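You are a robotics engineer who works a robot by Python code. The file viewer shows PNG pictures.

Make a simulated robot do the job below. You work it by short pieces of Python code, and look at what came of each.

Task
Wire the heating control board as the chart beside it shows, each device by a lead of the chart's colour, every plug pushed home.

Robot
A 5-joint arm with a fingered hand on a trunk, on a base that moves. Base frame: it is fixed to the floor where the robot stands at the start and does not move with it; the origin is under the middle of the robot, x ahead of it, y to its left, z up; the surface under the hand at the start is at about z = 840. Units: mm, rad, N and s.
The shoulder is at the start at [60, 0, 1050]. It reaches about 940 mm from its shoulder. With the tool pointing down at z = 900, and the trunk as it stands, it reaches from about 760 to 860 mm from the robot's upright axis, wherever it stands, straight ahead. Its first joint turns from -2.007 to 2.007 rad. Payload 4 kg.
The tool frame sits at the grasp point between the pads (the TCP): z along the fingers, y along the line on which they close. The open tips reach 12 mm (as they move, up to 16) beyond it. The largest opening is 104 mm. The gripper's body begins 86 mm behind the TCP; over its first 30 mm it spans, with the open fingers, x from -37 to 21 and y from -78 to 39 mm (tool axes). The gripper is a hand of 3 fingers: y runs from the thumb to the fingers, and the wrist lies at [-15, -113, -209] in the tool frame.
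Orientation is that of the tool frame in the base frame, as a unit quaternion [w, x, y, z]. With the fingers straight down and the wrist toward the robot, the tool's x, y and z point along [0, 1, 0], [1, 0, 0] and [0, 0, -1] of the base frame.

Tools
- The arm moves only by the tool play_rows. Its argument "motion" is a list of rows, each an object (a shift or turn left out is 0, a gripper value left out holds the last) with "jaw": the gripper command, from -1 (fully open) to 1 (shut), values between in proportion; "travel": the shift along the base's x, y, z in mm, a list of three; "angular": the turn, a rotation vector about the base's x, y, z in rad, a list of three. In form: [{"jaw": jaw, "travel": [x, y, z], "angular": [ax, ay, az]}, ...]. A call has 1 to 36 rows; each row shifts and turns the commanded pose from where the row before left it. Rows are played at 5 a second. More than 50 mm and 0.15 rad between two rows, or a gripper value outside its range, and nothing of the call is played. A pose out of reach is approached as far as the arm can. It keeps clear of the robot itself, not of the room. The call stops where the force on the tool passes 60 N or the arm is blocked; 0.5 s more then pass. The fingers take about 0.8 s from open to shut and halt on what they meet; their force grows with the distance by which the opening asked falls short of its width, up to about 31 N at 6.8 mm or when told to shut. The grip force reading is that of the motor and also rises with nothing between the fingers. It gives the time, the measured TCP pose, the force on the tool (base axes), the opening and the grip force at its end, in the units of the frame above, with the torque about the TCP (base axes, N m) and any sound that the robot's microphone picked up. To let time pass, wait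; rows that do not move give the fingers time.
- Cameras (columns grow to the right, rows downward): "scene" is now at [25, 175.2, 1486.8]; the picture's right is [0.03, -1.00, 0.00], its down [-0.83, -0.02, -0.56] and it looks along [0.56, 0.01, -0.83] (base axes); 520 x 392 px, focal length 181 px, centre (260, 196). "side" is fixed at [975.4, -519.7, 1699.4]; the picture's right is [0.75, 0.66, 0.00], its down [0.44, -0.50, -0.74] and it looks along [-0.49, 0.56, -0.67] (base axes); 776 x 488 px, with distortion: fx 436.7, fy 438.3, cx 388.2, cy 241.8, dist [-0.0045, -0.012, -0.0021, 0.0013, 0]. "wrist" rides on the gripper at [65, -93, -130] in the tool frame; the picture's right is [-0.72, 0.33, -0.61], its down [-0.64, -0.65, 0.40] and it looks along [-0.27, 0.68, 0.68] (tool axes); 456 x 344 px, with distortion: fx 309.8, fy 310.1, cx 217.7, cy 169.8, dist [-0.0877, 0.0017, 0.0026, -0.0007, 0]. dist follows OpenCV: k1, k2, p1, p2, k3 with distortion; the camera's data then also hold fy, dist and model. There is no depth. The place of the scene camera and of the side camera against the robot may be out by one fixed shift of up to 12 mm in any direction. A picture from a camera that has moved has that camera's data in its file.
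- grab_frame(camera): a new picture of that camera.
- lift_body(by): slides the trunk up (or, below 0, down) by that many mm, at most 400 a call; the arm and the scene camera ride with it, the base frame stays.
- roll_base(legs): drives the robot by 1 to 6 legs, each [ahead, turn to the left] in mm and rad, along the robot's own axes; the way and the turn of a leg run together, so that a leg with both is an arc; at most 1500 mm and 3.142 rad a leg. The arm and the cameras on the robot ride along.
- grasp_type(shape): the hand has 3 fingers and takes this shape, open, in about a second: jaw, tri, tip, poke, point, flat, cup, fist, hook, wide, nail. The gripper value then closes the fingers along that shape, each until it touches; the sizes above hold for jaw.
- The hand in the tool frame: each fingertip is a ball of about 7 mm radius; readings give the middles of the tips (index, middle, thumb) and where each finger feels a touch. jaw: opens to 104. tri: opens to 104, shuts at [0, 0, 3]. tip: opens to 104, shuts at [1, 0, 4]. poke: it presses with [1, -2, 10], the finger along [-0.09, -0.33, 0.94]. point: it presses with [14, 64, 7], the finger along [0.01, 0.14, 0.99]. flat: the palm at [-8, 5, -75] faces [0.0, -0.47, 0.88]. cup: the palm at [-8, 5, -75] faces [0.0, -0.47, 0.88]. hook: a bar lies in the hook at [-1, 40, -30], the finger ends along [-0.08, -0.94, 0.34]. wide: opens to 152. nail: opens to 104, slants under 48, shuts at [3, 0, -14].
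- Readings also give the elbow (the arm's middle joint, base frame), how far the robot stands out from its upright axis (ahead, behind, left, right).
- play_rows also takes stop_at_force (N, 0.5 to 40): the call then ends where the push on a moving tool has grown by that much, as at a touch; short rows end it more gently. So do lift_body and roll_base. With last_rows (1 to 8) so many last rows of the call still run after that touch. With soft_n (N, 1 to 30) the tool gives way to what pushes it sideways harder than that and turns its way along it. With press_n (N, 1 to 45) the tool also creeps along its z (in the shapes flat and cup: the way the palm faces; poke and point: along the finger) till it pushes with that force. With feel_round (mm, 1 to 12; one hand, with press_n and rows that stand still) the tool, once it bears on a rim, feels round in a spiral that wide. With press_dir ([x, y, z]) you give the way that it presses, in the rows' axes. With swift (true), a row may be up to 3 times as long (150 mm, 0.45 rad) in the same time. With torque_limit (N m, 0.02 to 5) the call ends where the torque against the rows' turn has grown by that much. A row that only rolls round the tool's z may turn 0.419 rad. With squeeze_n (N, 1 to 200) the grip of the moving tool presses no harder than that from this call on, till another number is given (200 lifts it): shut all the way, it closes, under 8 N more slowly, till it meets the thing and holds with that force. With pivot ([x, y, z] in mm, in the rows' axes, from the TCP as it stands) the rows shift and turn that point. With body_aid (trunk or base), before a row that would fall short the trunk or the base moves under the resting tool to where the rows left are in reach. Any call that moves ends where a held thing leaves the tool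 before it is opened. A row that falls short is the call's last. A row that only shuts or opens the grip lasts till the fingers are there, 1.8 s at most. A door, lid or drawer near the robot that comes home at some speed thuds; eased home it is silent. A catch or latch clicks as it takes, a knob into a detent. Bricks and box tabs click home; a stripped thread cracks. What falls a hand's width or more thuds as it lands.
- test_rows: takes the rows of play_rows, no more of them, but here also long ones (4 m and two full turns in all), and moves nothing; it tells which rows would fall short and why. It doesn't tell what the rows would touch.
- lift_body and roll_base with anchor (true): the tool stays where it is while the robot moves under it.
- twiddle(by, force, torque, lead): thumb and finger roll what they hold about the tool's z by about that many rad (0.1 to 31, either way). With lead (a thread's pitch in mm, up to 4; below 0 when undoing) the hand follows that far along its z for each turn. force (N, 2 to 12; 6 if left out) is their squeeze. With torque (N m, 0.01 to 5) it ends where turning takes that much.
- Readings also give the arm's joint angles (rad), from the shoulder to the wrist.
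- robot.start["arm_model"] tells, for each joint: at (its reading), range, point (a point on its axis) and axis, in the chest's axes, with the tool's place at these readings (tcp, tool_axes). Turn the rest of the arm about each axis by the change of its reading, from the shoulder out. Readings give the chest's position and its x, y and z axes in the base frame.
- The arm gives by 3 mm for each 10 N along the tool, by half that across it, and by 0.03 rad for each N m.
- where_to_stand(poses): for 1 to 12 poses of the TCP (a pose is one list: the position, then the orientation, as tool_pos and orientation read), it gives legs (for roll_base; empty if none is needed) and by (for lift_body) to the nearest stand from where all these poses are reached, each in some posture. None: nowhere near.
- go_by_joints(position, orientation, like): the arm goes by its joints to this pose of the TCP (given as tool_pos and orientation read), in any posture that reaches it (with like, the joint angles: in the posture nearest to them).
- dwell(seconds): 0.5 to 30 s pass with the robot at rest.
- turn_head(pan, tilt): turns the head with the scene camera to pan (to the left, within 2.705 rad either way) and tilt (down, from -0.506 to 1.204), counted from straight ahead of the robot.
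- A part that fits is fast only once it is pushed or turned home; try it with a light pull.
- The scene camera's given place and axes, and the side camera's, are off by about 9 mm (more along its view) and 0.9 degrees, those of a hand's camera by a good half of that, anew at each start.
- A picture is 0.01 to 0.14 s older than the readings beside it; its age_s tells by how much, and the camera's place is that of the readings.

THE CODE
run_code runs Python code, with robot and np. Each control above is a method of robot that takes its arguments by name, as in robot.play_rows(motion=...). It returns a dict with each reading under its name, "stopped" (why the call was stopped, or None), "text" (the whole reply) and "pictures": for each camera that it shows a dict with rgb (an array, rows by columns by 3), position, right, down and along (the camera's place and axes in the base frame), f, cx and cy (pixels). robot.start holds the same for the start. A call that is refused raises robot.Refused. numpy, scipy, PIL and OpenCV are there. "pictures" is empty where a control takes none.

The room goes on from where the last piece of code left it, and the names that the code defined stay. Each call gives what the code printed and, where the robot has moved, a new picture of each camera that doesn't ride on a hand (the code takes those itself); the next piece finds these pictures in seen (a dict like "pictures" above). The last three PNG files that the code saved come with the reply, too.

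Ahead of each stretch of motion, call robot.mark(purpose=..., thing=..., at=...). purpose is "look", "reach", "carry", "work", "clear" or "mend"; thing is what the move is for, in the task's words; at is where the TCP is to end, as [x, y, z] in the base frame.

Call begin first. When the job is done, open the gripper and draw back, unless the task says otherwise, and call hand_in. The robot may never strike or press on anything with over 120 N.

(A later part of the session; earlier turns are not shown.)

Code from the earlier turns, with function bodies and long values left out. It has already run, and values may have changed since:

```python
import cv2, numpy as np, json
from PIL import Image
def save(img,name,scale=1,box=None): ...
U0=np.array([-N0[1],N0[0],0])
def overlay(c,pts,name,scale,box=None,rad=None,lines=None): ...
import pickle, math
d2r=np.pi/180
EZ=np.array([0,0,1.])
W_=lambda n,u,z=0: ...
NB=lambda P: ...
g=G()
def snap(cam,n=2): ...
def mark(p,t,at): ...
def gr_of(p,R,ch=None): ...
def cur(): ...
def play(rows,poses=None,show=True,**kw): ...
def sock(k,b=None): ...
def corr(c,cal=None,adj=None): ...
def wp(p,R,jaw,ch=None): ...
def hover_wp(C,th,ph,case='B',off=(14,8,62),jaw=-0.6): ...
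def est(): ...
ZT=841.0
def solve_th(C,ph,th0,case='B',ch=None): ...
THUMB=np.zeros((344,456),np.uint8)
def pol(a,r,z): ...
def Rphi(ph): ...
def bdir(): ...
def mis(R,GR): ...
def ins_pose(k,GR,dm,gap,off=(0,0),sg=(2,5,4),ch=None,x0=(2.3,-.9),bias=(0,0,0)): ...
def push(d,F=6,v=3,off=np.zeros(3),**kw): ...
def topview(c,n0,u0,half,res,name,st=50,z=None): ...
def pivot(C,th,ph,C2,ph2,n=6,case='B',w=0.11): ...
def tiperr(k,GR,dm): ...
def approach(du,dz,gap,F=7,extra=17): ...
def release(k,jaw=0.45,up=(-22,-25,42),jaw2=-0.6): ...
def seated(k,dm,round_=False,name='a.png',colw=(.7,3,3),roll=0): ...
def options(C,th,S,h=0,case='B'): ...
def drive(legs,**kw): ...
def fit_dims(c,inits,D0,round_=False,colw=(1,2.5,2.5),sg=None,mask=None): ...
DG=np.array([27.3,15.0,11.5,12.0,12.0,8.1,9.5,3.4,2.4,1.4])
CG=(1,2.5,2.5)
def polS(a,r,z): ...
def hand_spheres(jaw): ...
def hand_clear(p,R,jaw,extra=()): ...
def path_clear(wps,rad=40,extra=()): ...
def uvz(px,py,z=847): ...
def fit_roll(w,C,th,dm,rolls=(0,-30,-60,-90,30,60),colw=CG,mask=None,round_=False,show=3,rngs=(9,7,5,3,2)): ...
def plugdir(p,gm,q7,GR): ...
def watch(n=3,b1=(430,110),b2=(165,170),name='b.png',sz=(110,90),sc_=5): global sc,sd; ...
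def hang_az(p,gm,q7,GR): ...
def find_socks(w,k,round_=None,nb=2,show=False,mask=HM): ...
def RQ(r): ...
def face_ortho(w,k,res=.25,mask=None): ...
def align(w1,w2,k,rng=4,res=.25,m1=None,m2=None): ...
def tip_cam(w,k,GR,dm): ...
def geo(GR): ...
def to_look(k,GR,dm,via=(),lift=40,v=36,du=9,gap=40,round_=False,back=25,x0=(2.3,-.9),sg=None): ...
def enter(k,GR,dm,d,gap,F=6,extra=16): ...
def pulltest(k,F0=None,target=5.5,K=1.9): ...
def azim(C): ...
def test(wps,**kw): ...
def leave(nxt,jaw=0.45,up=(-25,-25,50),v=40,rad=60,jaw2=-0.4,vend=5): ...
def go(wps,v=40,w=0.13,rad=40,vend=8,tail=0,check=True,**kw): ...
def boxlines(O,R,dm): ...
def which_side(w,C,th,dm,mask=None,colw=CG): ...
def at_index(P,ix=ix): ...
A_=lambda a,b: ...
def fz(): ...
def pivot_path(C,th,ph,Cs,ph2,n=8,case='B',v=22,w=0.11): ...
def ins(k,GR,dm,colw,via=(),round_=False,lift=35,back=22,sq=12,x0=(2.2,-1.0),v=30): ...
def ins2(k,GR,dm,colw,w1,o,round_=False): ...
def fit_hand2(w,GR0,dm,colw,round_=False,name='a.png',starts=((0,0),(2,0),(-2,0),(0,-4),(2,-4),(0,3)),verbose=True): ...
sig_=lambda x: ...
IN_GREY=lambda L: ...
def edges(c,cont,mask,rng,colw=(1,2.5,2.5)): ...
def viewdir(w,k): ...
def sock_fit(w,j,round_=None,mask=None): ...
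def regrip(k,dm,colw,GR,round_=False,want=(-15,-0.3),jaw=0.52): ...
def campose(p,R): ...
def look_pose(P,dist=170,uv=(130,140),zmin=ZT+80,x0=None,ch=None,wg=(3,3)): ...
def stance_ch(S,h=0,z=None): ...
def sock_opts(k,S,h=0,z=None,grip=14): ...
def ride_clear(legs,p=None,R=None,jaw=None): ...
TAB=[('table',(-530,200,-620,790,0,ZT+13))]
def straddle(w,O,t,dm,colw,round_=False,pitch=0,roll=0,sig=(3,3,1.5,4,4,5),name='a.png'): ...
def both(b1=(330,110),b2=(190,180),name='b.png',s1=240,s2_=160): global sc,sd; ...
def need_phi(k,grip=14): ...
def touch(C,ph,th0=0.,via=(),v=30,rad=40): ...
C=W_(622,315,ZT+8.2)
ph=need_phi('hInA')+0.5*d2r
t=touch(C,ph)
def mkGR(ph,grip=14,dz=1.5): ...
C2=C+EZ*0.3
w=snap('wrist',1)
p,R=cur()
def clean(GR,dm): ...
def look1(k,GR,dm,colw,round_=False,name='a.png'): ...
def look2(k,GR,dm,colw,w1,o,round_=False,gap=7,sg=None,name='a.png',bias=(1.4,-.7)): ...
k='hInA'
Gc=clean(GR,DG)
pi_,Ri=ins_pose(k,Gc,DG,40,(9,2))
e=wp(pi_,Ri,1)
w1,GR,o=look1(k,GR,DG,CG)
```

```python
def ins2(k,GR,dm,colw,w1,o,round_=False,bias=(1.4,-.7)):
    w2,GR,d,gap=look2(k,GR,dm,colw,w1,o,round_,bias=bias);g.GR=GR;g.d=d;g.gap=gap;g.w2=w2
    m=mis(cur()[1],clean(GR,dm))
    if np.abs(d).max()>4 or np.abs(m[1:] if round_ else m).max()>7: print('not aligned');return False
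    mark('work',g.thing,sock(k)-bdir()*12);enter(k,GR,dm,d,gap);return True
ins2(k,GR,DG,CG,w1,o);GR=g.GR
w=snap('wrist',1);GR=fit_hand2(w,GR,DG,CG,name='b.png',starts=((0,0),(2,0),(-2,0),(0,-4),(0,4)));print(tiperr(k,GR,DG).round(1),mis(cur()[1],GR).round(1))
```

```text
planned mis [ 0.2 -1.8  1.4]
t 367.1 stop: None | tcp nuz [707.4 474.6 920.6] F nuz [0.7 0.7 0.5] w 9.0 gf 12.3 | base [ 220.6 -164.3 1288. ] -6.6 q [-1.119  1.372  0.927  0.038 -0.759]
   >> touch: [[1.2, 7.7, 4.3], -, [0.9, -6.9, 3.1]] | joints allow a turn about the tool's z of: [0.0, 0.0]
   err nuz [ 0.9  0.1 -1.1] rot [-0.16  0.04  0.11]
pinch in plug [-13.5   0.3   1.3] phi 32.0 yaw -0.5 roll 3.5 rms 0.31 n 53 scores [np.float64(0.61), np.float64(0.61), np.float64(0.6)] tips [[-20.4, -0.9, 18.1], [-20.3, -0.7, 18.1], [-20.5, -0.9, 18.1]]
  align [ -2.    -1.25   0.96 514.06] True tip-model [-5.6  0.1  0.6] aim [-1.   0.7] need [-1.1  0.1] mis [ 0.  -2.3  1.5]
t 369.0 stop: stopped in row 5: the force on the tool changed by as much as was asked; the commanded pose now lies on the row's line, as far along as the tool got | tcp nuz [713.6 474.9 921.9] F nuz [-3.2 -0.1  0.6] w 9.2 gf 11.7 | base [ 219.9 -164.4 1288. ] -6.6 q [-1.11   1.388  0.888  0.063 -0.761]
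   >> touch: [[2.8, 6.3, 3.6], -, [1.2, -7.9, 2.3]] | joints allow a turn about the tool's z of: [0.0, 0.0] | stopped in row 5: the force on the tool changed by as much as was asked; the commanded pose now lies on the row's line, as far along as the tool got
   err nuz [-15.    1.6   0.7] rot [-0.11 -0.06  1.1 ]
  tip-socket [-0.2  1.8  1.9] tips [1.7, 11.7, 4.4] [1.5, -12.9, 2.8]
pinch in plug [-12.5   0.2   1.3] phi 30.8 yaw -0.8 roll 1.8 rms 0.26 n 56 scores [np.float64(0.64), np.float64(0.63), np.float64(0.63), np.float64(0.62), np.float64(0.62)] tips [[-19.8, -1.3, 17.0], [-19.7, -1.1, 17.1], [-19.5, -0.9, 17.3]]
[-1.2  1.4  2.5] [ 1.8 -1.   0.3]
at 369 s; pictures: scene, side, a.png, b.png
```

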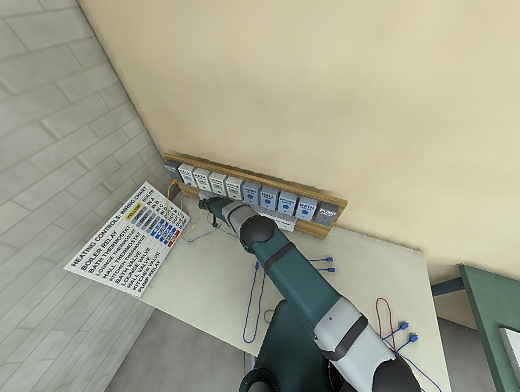

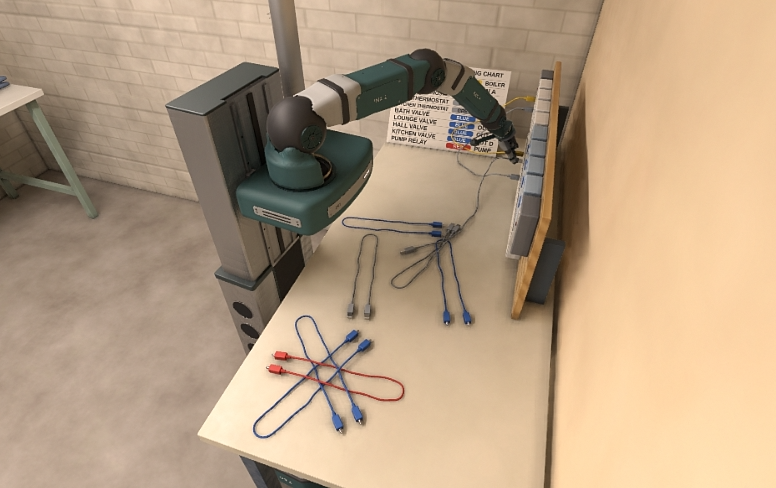

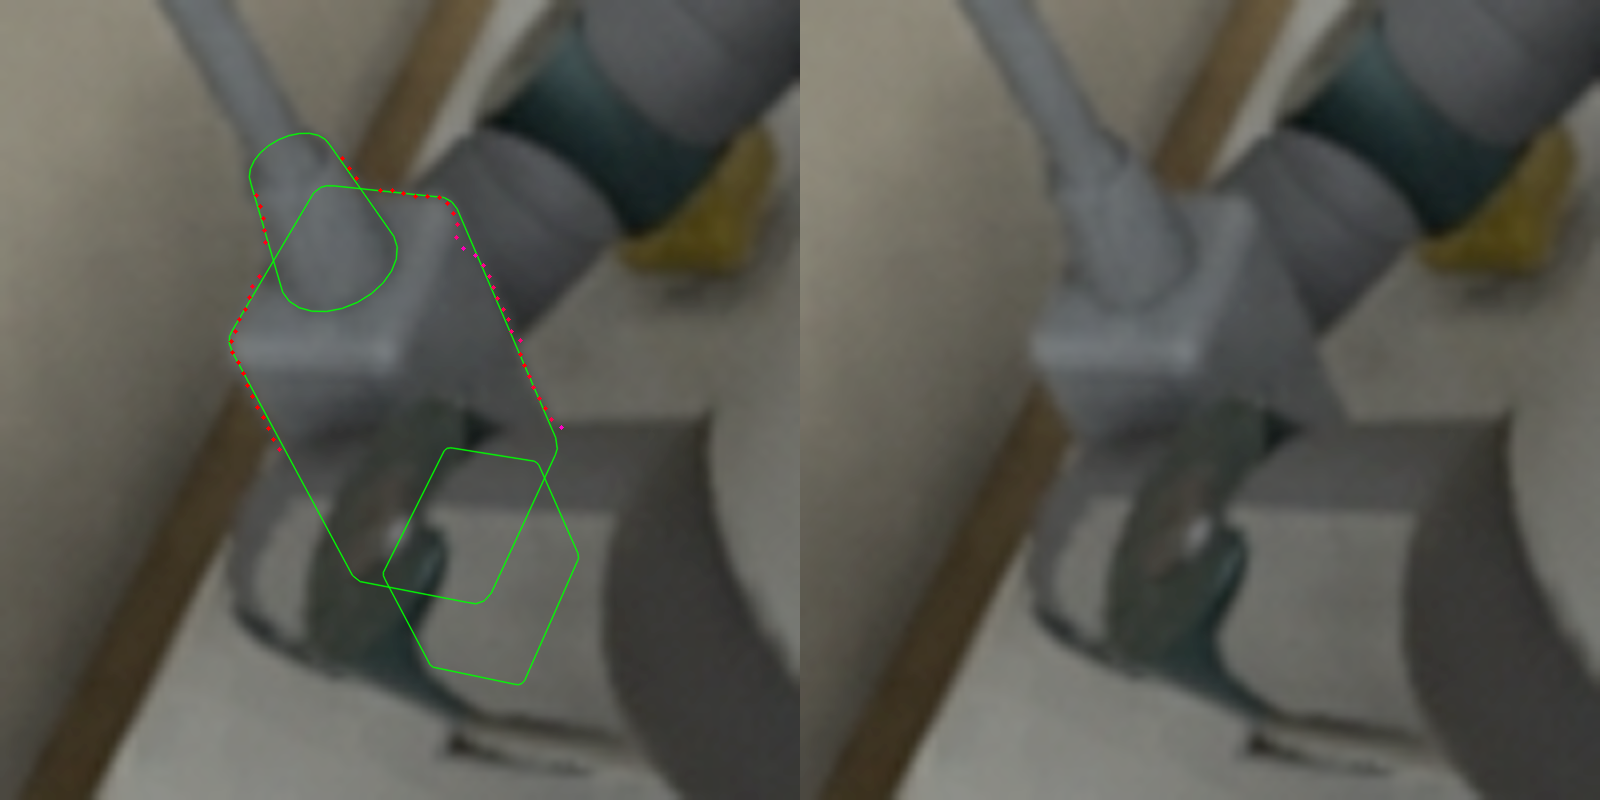

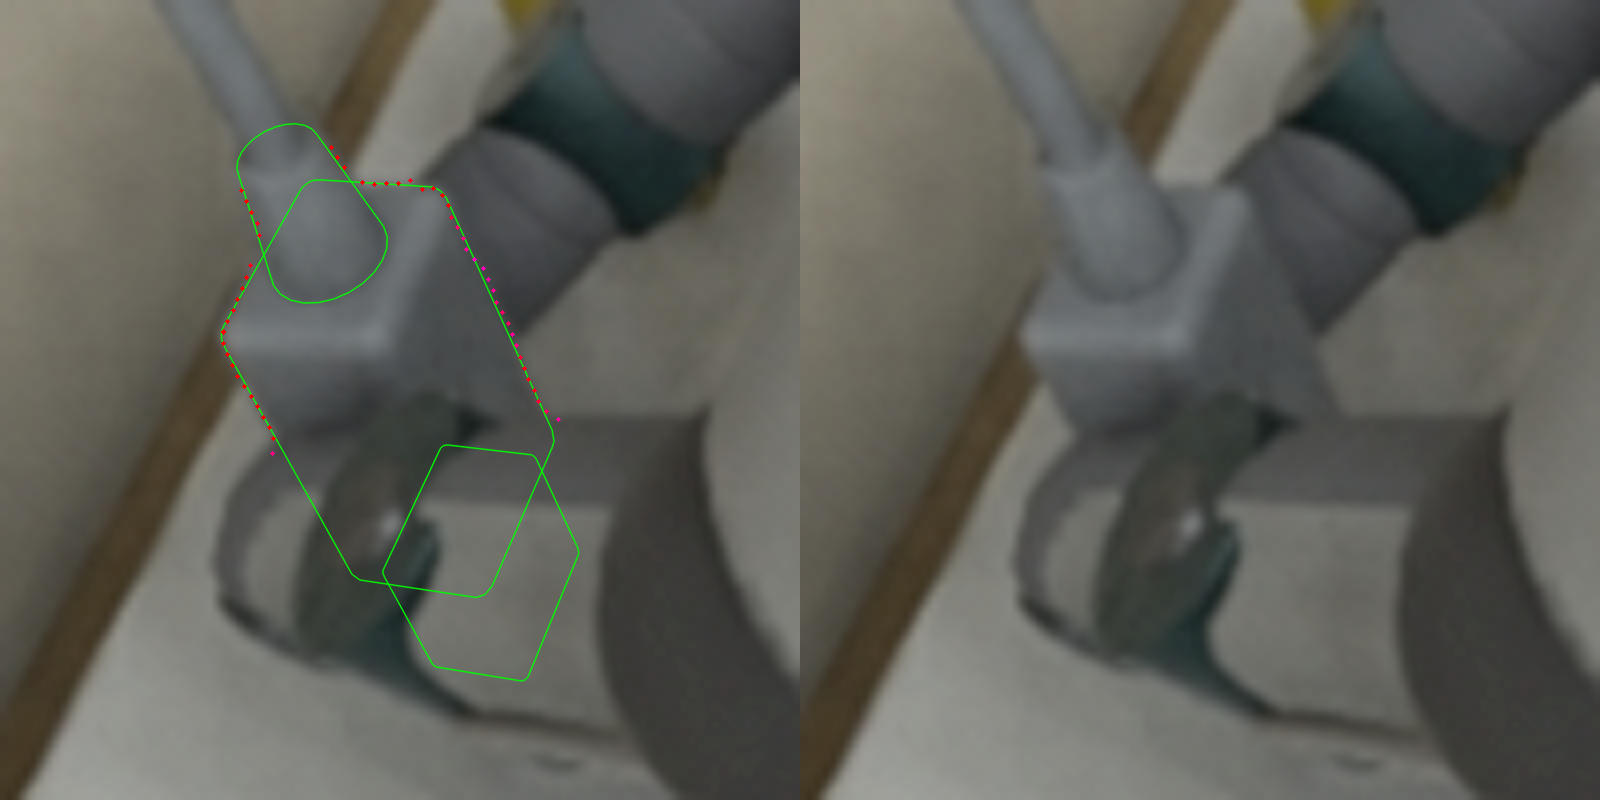

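```python
def offs(w,k,GR,dm,w1,o):
    al=align(w1,w,k);t=tip_cam(w,k,GR,dm);s=o+np.array(al[:2]);print('align',np.round(al,2),'tip',t.round(1),'socket',s.round(1),'tip-socket',(t[1:]-s).round(1));return t[1:]-s
offs(w,k,GR,DG,w1,o)
w=snap('wrist',2);GR=fit_hand2(w,GR,DG,CG,name='b.png',starts=((0,0),(2,0),(0,2)));offs(w,k,GR,DG,w1,o)
for ww in (w1,g.w2,w): print([(j,np.round(sock_fit(ww,j,mask=THUMB),2) if sock_fit(ww,j,mask=THUMB) else None) for j in ('hInA','hInB')])
save(w['rgb'],'c.png',2)
```

```text
align [  4.     0.     0.14 503.88] tip [1.  1.  3.6] socket [3.6 2.6] tip-socket [-2.5  0.9]
pinch in plug [-12.4   0.2   1.3] phi 31.0 yaw -0.4 roll 2.2 rms 0.26 n 55 scores [np.float64(0.63), np.float64(0.62), np.float64(0.61)] tips [[-19.7, -1.2, 17.0], [-19.9, -1.4, 17.0], [-19.7, -1.1, 17.1]]
align [  4.     0.     0.16 505.56] tip [0.9 1.2 3.5] socket [3.6 2.6] tip-socket [-2.4  0.9]
[('hInA', array([-0.44,  2.62,  0.02,  0.55])), ('hInB', None)]
[('hInA', None), ('hInB', None)]
[('hInA', None), ('hInB', array([-0.94,  3.15,  0.02,  0.49]))]
at 369 s; pictures: b.png, c.png
```

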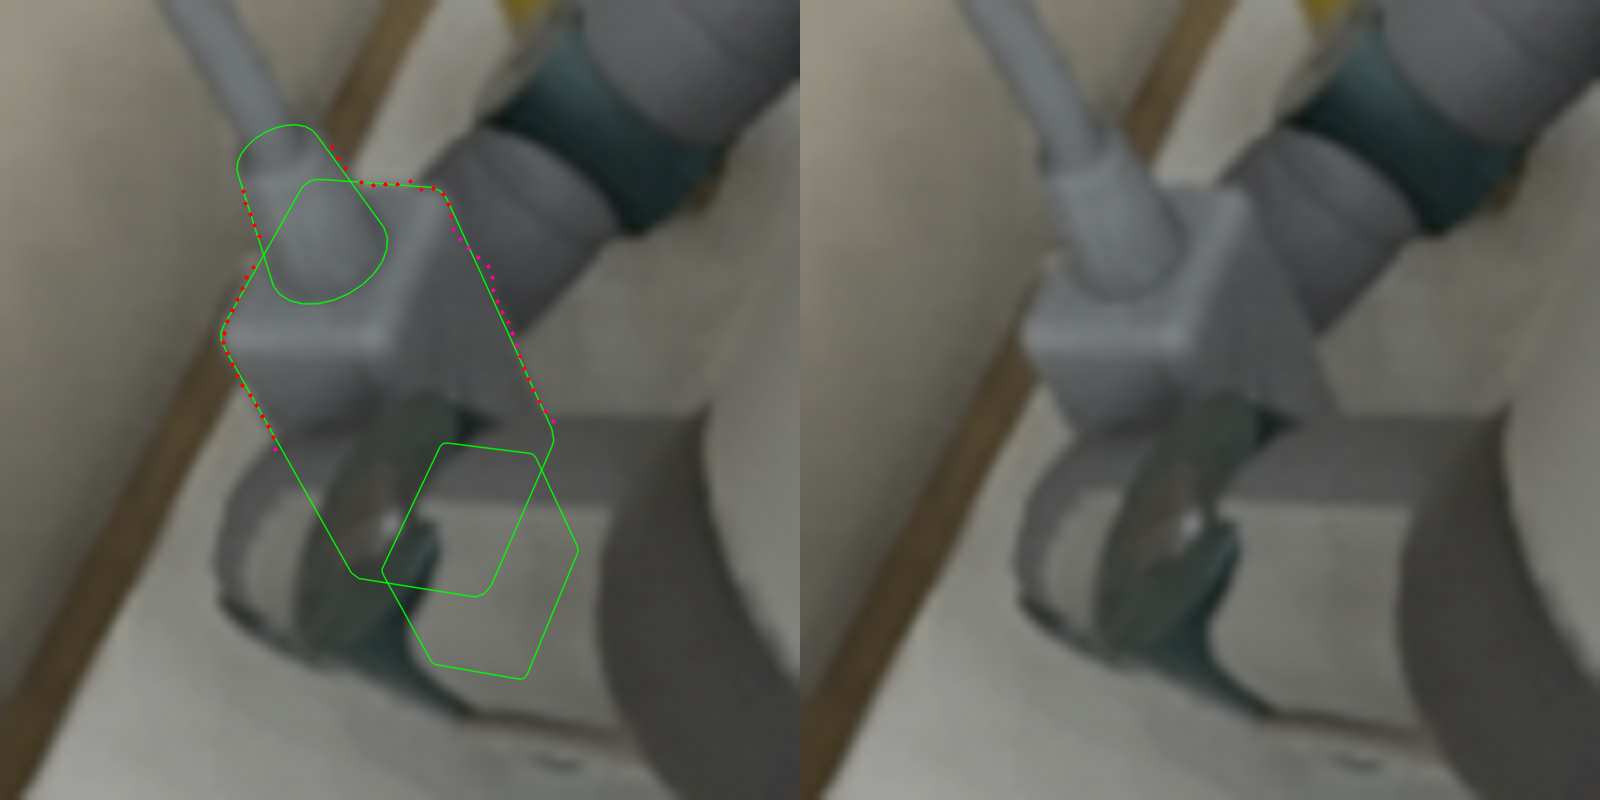

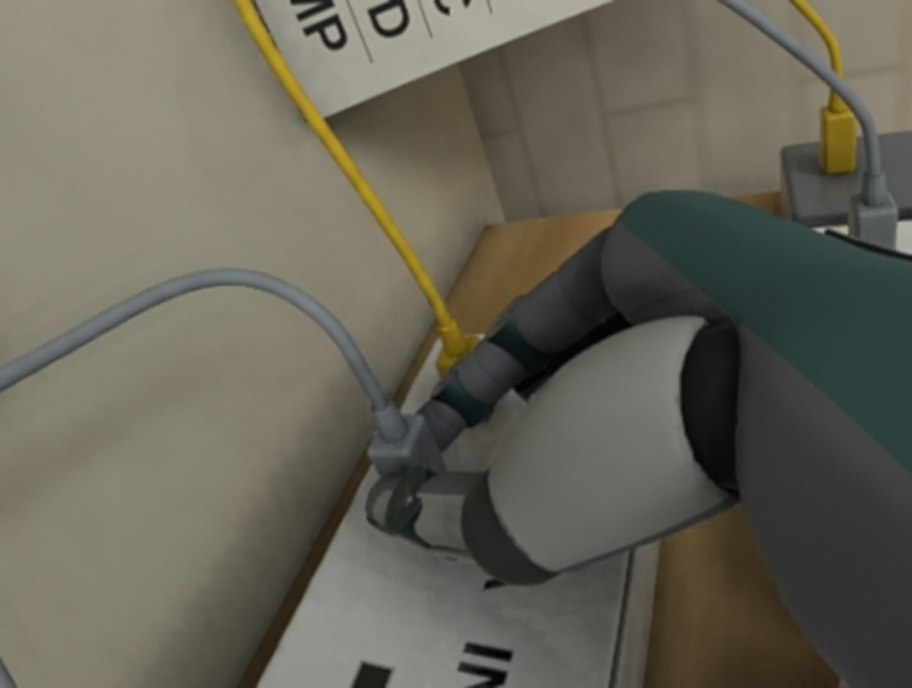

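```python
def retry(k,du,dz,back=2.5,F=5,fwd=14):
    p,R=cur();gm,q7,_=gr_of(p,R);g.cmd=None;o=U0*du+EZ*dz
    rows=[{'jaw':1,'travel':[float(x) for x in -bdir()*back]},{'jaw':1,'travel':[float(x) for x in o]},{'jaw':1}]
    play(rows,show=False);print('  after shift',NB(cur()[0]-p).round(1))
    return push(fwd,F,v=2.5)
retry(k,-.9,-1.4)
w=snap('wrist',1);GR=fit_hand2(w,GR,DG,CG,name='b.png',starts=((0,0),(2,0),(-2,0)));print(tiperr(k,GR,DG).round(1),mis(cur()[1],GR).round(1),tip_cam(w,k,GR,DG).round(1),sock_fit(w,'hInB',mask=THUMB))
```

```text
after shift [ 1.2 -3.1 -1.5]
t 372.0 stop: stopped in row 6: the force on the tool changed by as much as was asked; the commanded pose now lies on the row's line, as far along as the tool got | tcp nuz [721.3 473.6 921.1] F nuz [-4.5  0.8  1.1] w 8.1 gf 12.1 | base [ 219.9 -164.3 1288. ] -6.5 q [-1.101  1.4    0.869  0.066 -0.754]
   >> touch: [[2.2, 7.9, 4.1], -, [0.7, -7.6, 2.3]] | joints allow a turn about the tool's z of: [0.0, 0.0] | stopped in row 6: the force on the tool changed by as much as was asked; the commanded pose now lies on the row's line, as far along as the tool got
   err nuz [-7.5  1.9  0.7] rot [0.   0.15 0.32]
pinch in plug [-12.8   0.1   1.2] phi 30.3 yaw -2.7 roll 3.1 rms 0.31 n 57 scores [np.float64(0.56), np.float64(0.56), np.float64(0.56)] tips [[-20.3, -1.5, 16.9], [-20.3, -1.5, 16.9], [-20.1, -1.2, 17.0]]
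[ 6.9 -0.4  1.9] [ 3.3 -0.7 -2.5] [8.3 0.  2.3] (np.float64(-0.0167176354331331), np.float64(3.112164472372365), 0.023638787056431968, 0.5911006513053473)
at 372 s; pictures: scene, side, b.png
```

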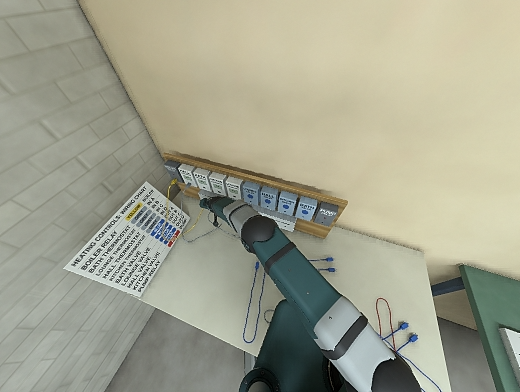

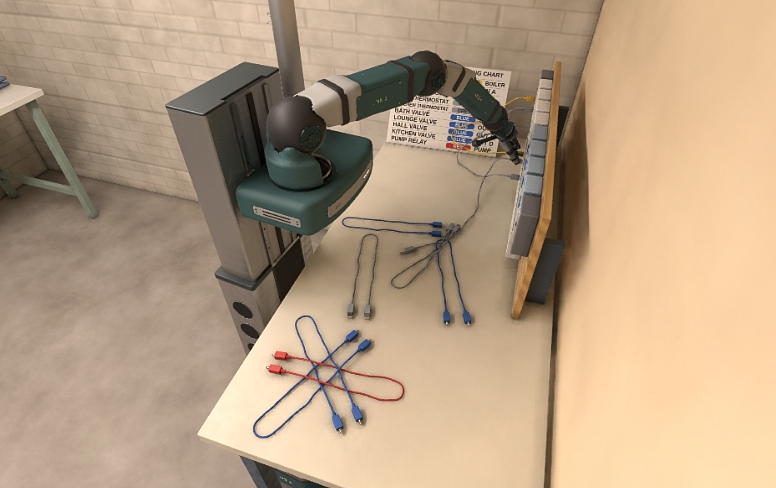

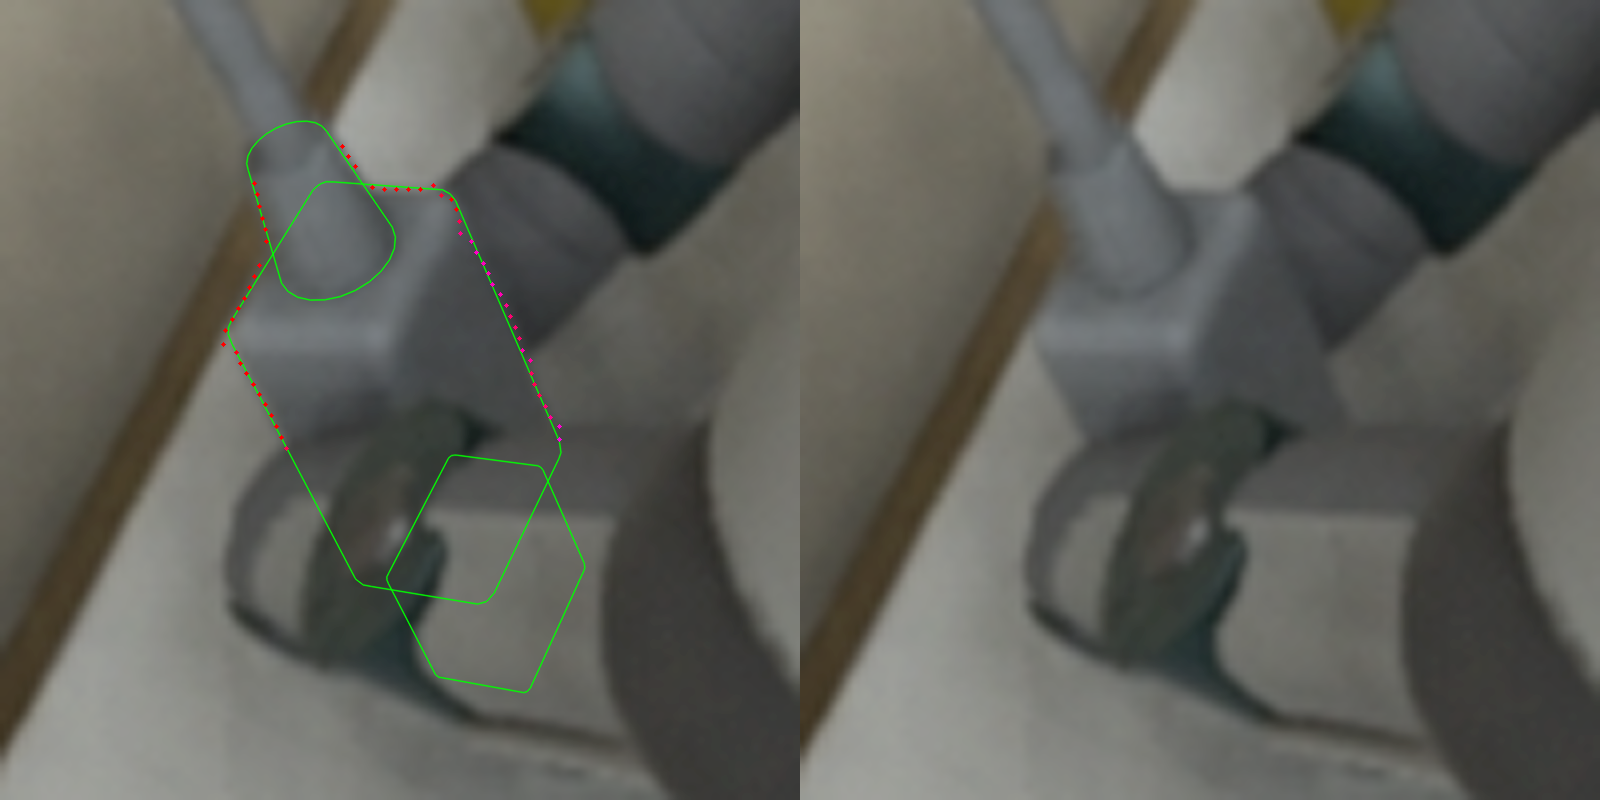

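```python
def home(k,d=13,F=20,off=(0,-1.2)):
    mark('work',g.thing,cur()[0]+bdir()*4)
    play([{'jaw':1}],squeeze_n=200,show=False);g.cmd=None
    r=push(d,F,v=3,off=U0*off[0]+EZ*off[1]);return 'snap' in r['text']
ok=home(k);print(ok)
if ok:
    pulltest(k)
w=snap('wrist',1);GR=fit_hand2(w,GR,DG,CG,name='b.png',starts=((0,0),(2,0),(-2,0),(-4,0)));print(tiperr(k,GR,DG).round(1),mis(cur()[1],GR).round(1))
```

```text
t 374.1 stop: None | tcp nuz [727.9 473.3 920. ] F nuz [-18.2  -1.2   2. ] w 7.2 gf 31.3 | base [ 218.2 -165.5 1288.9] -6.5 q [-1.093  1.431  0.803  0.11  -0.752]
   >> touch: [[1.3, 8.7, 3.5], -, [2.9, -7.2, 3.2]] | joints allow a turn about the tool's z of: [0.0, 0.0] | heard: snap
   err nuz [-6.7 -0.1  0.1] rot [-0.43  0.12  0.19]
True
t 375.4 stop: None | tcp nuz [725.2 472.6 919.5] F nuz [ 4.3 -1.6 -0.1] w 6.3 gf 30.9 | base [ 221.2 -164.2 1287.6] -6.6 q [-1.098  1.405  0.862  0.065 -0.749]
   >> mean force: [3.1, 2.46, 0.13] | touch: [[1.5, 8.2, 3.6], -, [1.2, -7.1, 3.3]] | joints allow a turn about the tool's z of: [0.0, 0.0]
   mean F nuz [3.84 0.97 0.13]
pinch in plug [-13.4   0.    0.8] phi 28.9 yaw -1.2 roll -1.3 rms 0.34 n 55 scores [np.float64(0.48), np.float64(0.47), np.float64(0.46), np.float64(0.33)] tips [[-21.3, -0.7, 16.4], [-21.9, -1.1, 16.3], [-21.7, -0.9, 16.4]]
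[11.3 -0.7  1.2] [-0.8  0.4 -1.3]
at 375 s; pictures: scene, side, b.png
```

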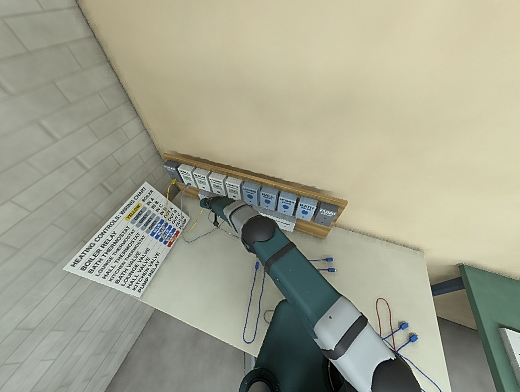

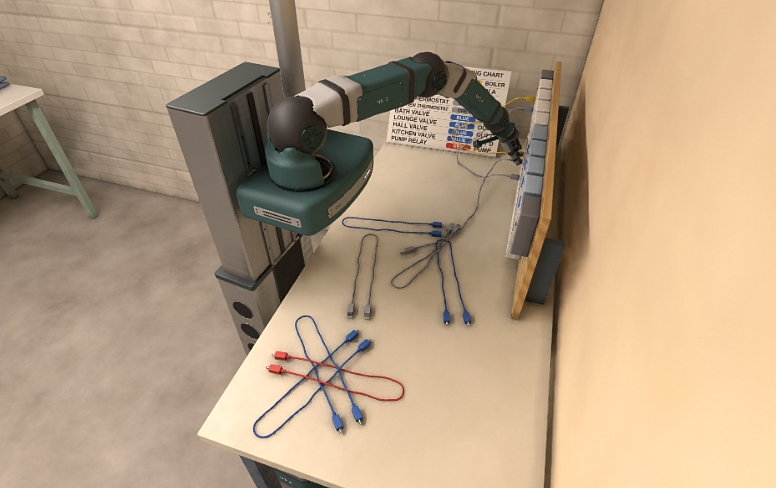

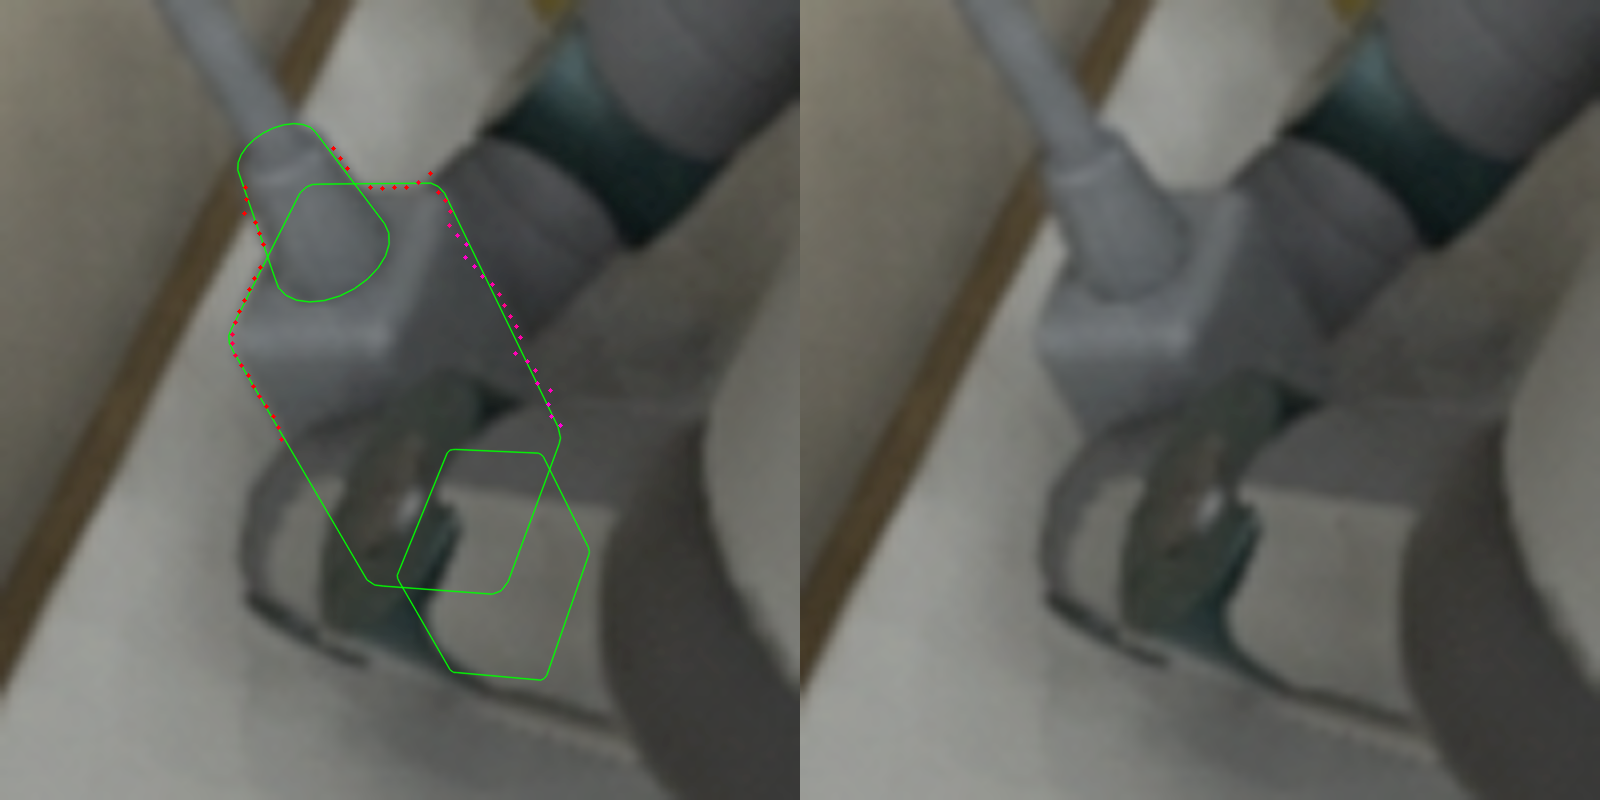

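```python
sd=snap('side',4);sc=snap('scene',4)
a=topview(sd,520,40,150,.35,None,st=50);b=topview(sc,520,40,150,.35,None,st=50);Image.fromarray(np.hstack([a,b])).save('a.png')
```

```text
at 375 s; pictures: a.png
```

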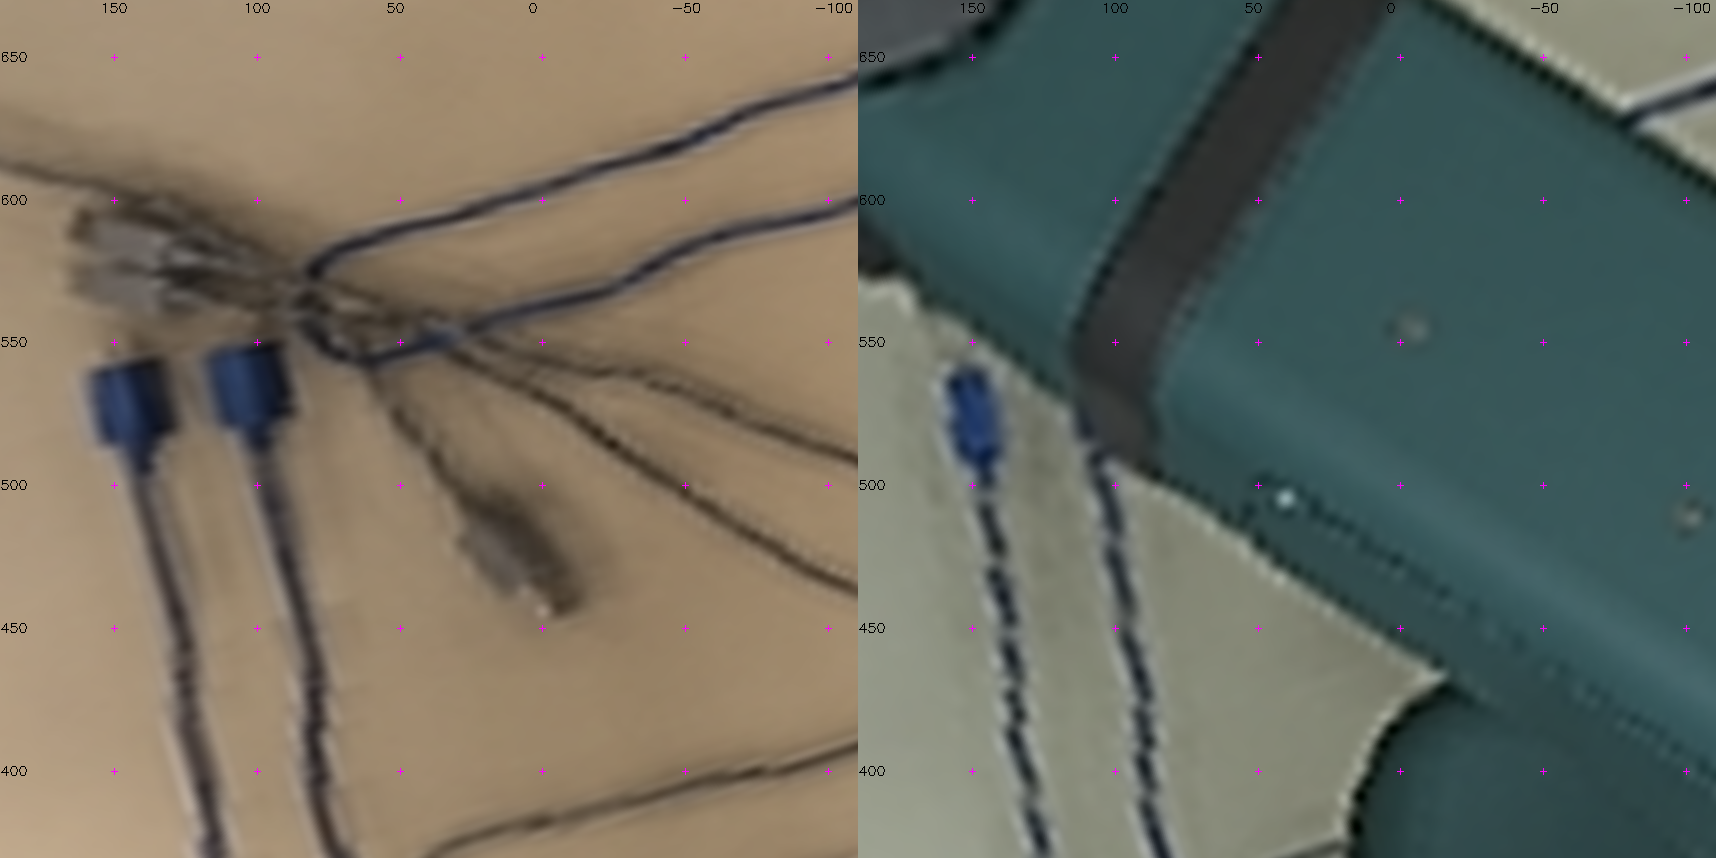

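```python
w=leave(True);save(w['rgb'],'c.png',2)
Cg=W_(474,22,ZT+11);th=solve_th(Cg,44*d2r,180*d2r);print(th/d2r)
hv=hover_wp(Cg,th,44*d2r,off=(14,8,62),jaw=-0.3)
wps=[(W_(610,300,985),2.7,-.1,-.3),(W_(545,110,965),3.5,1.3,-0.3),hv]
print(path_clear(wps,80,TAB))
mark('reach','grey lead',Cg)
go(wps,v=42,w=0.145,rad=80)
w=snap('wrist',3);save(w['rgb'],'b.png',2)
topview(w,520,40,110,.25,'a.png',st=20)
```

```text
t 378.2 stop: None | tcp nuz [698.5 447.7 968.4] F nuz [ 0.   0.1 -0.3] w 71.6 gf 0.1 | base [ 219.4 -164.8 1287.8] -6.6 q [-1.108  1.171  1.201 -0.042 -0.749]
   >> joints allow a turn about the tool's z of: [0.0, 0.0]
   err nuz [-1.2 -0.1 -1.4] rot [ 0.12 -0.04  0.17]
172.45474468034126
(25.5, 'dev', array([ -15., -114., -209.]))
t 384.4 stop: None | tcp nuz [509.9  22.9 908. ] F nuz [-0.5 -0.8  0.3] w 68.5 gf 0.1 | base [ 219.4 -164.9 1287.9] -6.6 q [-0.742  1.15   1.662  1.288  2.117]
   >> joints allow a turn about the tool's z of: [0.0, 0.0]
   err nuz [ 0.4 -1.4 -1. ] rot [0.58 0.18 0.09]
at 384 s; pictures: scene, side, c.png, b.png, a.png
```

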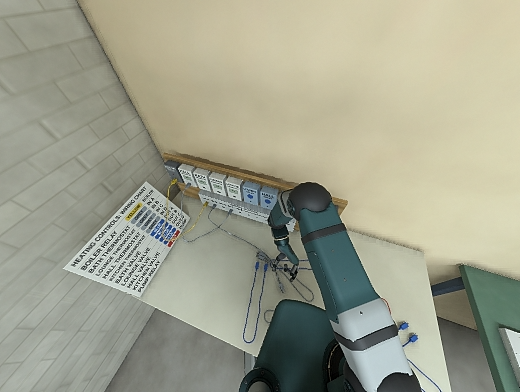

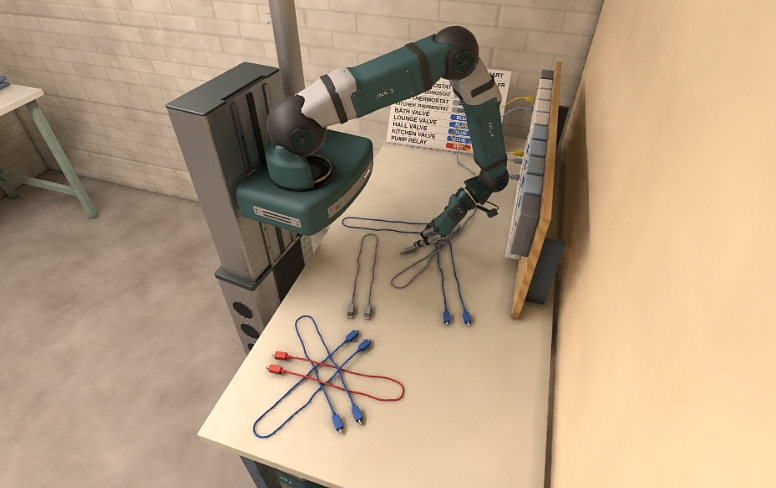

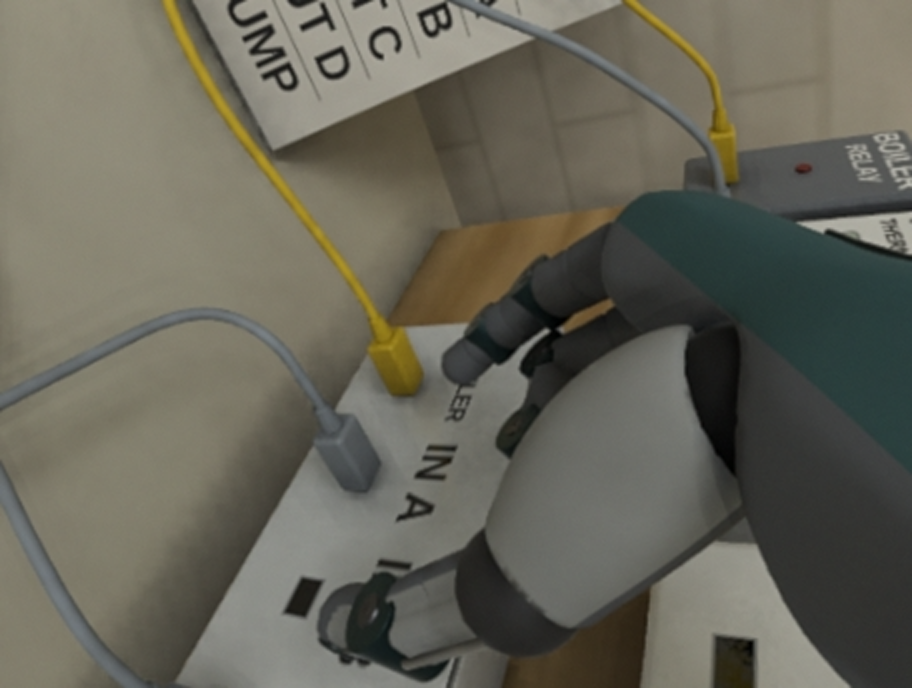

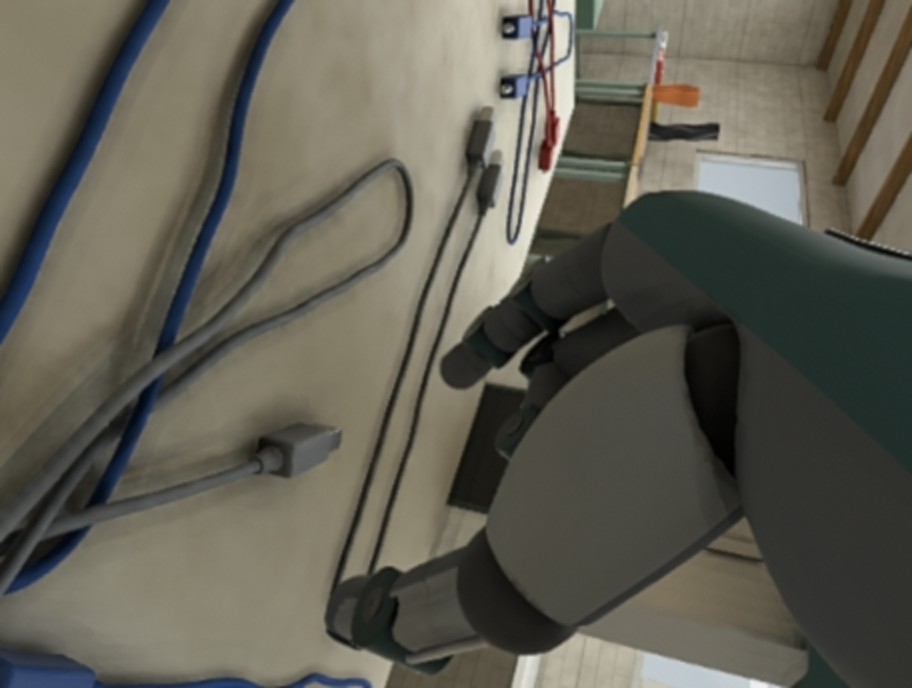

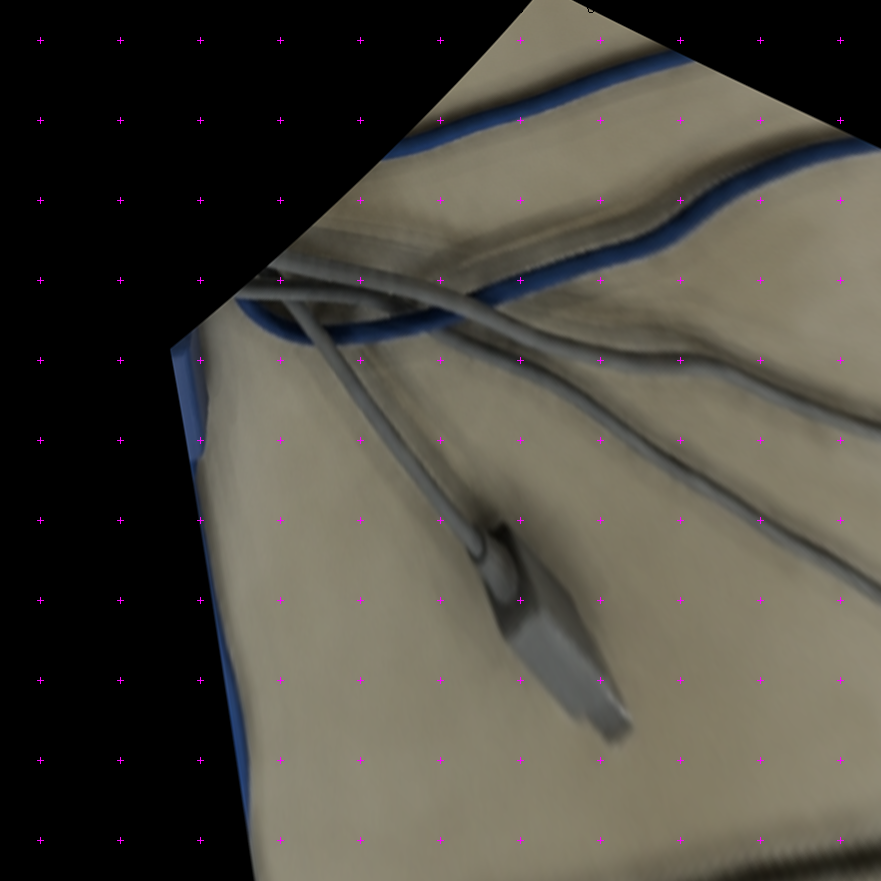

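```python
O,t,Rp=fit_roll(w,W_(476,17,ZT+7),216*d2r,DG,rolls=(0,-30,-60,-90,30,60))
overlay(corr(w),None,'b.png',10,(115,195,185,255),lines=boxlines(O,Rp,DG))
im=cv2.resize(w['rgb'][195:255,115:185],None,fx=12,fy=12,interpolation=cv2.INTER_CUBIC);Image.fromarray(np.clip((im.astype(float)-25)*2.0,0,255).astype(np.uint8)).save('c.png')
```

```text
0 front [459.7   5.3 847.2] th -144.2 roll -1 pitch 2 rms 0.43 n 54 edge 0.64
-30 front [466.9   6.1 850.3] th -139.0 roll -24 pitch -2 rms 0.41 n 56 edge 0.55
-60 front [469.3   7.6 850.6] th -140.8 roll -66 pitch -2 rms 0.51 n 56 edge 0.66
-90 front [466.4   7.3 848.9] th -139.7 roll -90 pitch -1 rms 0.23 n 63 edge 0.67
30 front [466.3   8.4 850.1] th -145.3 roll 32 pitch -2 rms 0.46 n 54 edge 0.65
60 front [463.8   9.1 850.6] th -144.0 roll 61 pitch -2 rms 0.57 n 45 edge 0.69
at 384 s; pictures: a.png, b.png, c.png
```

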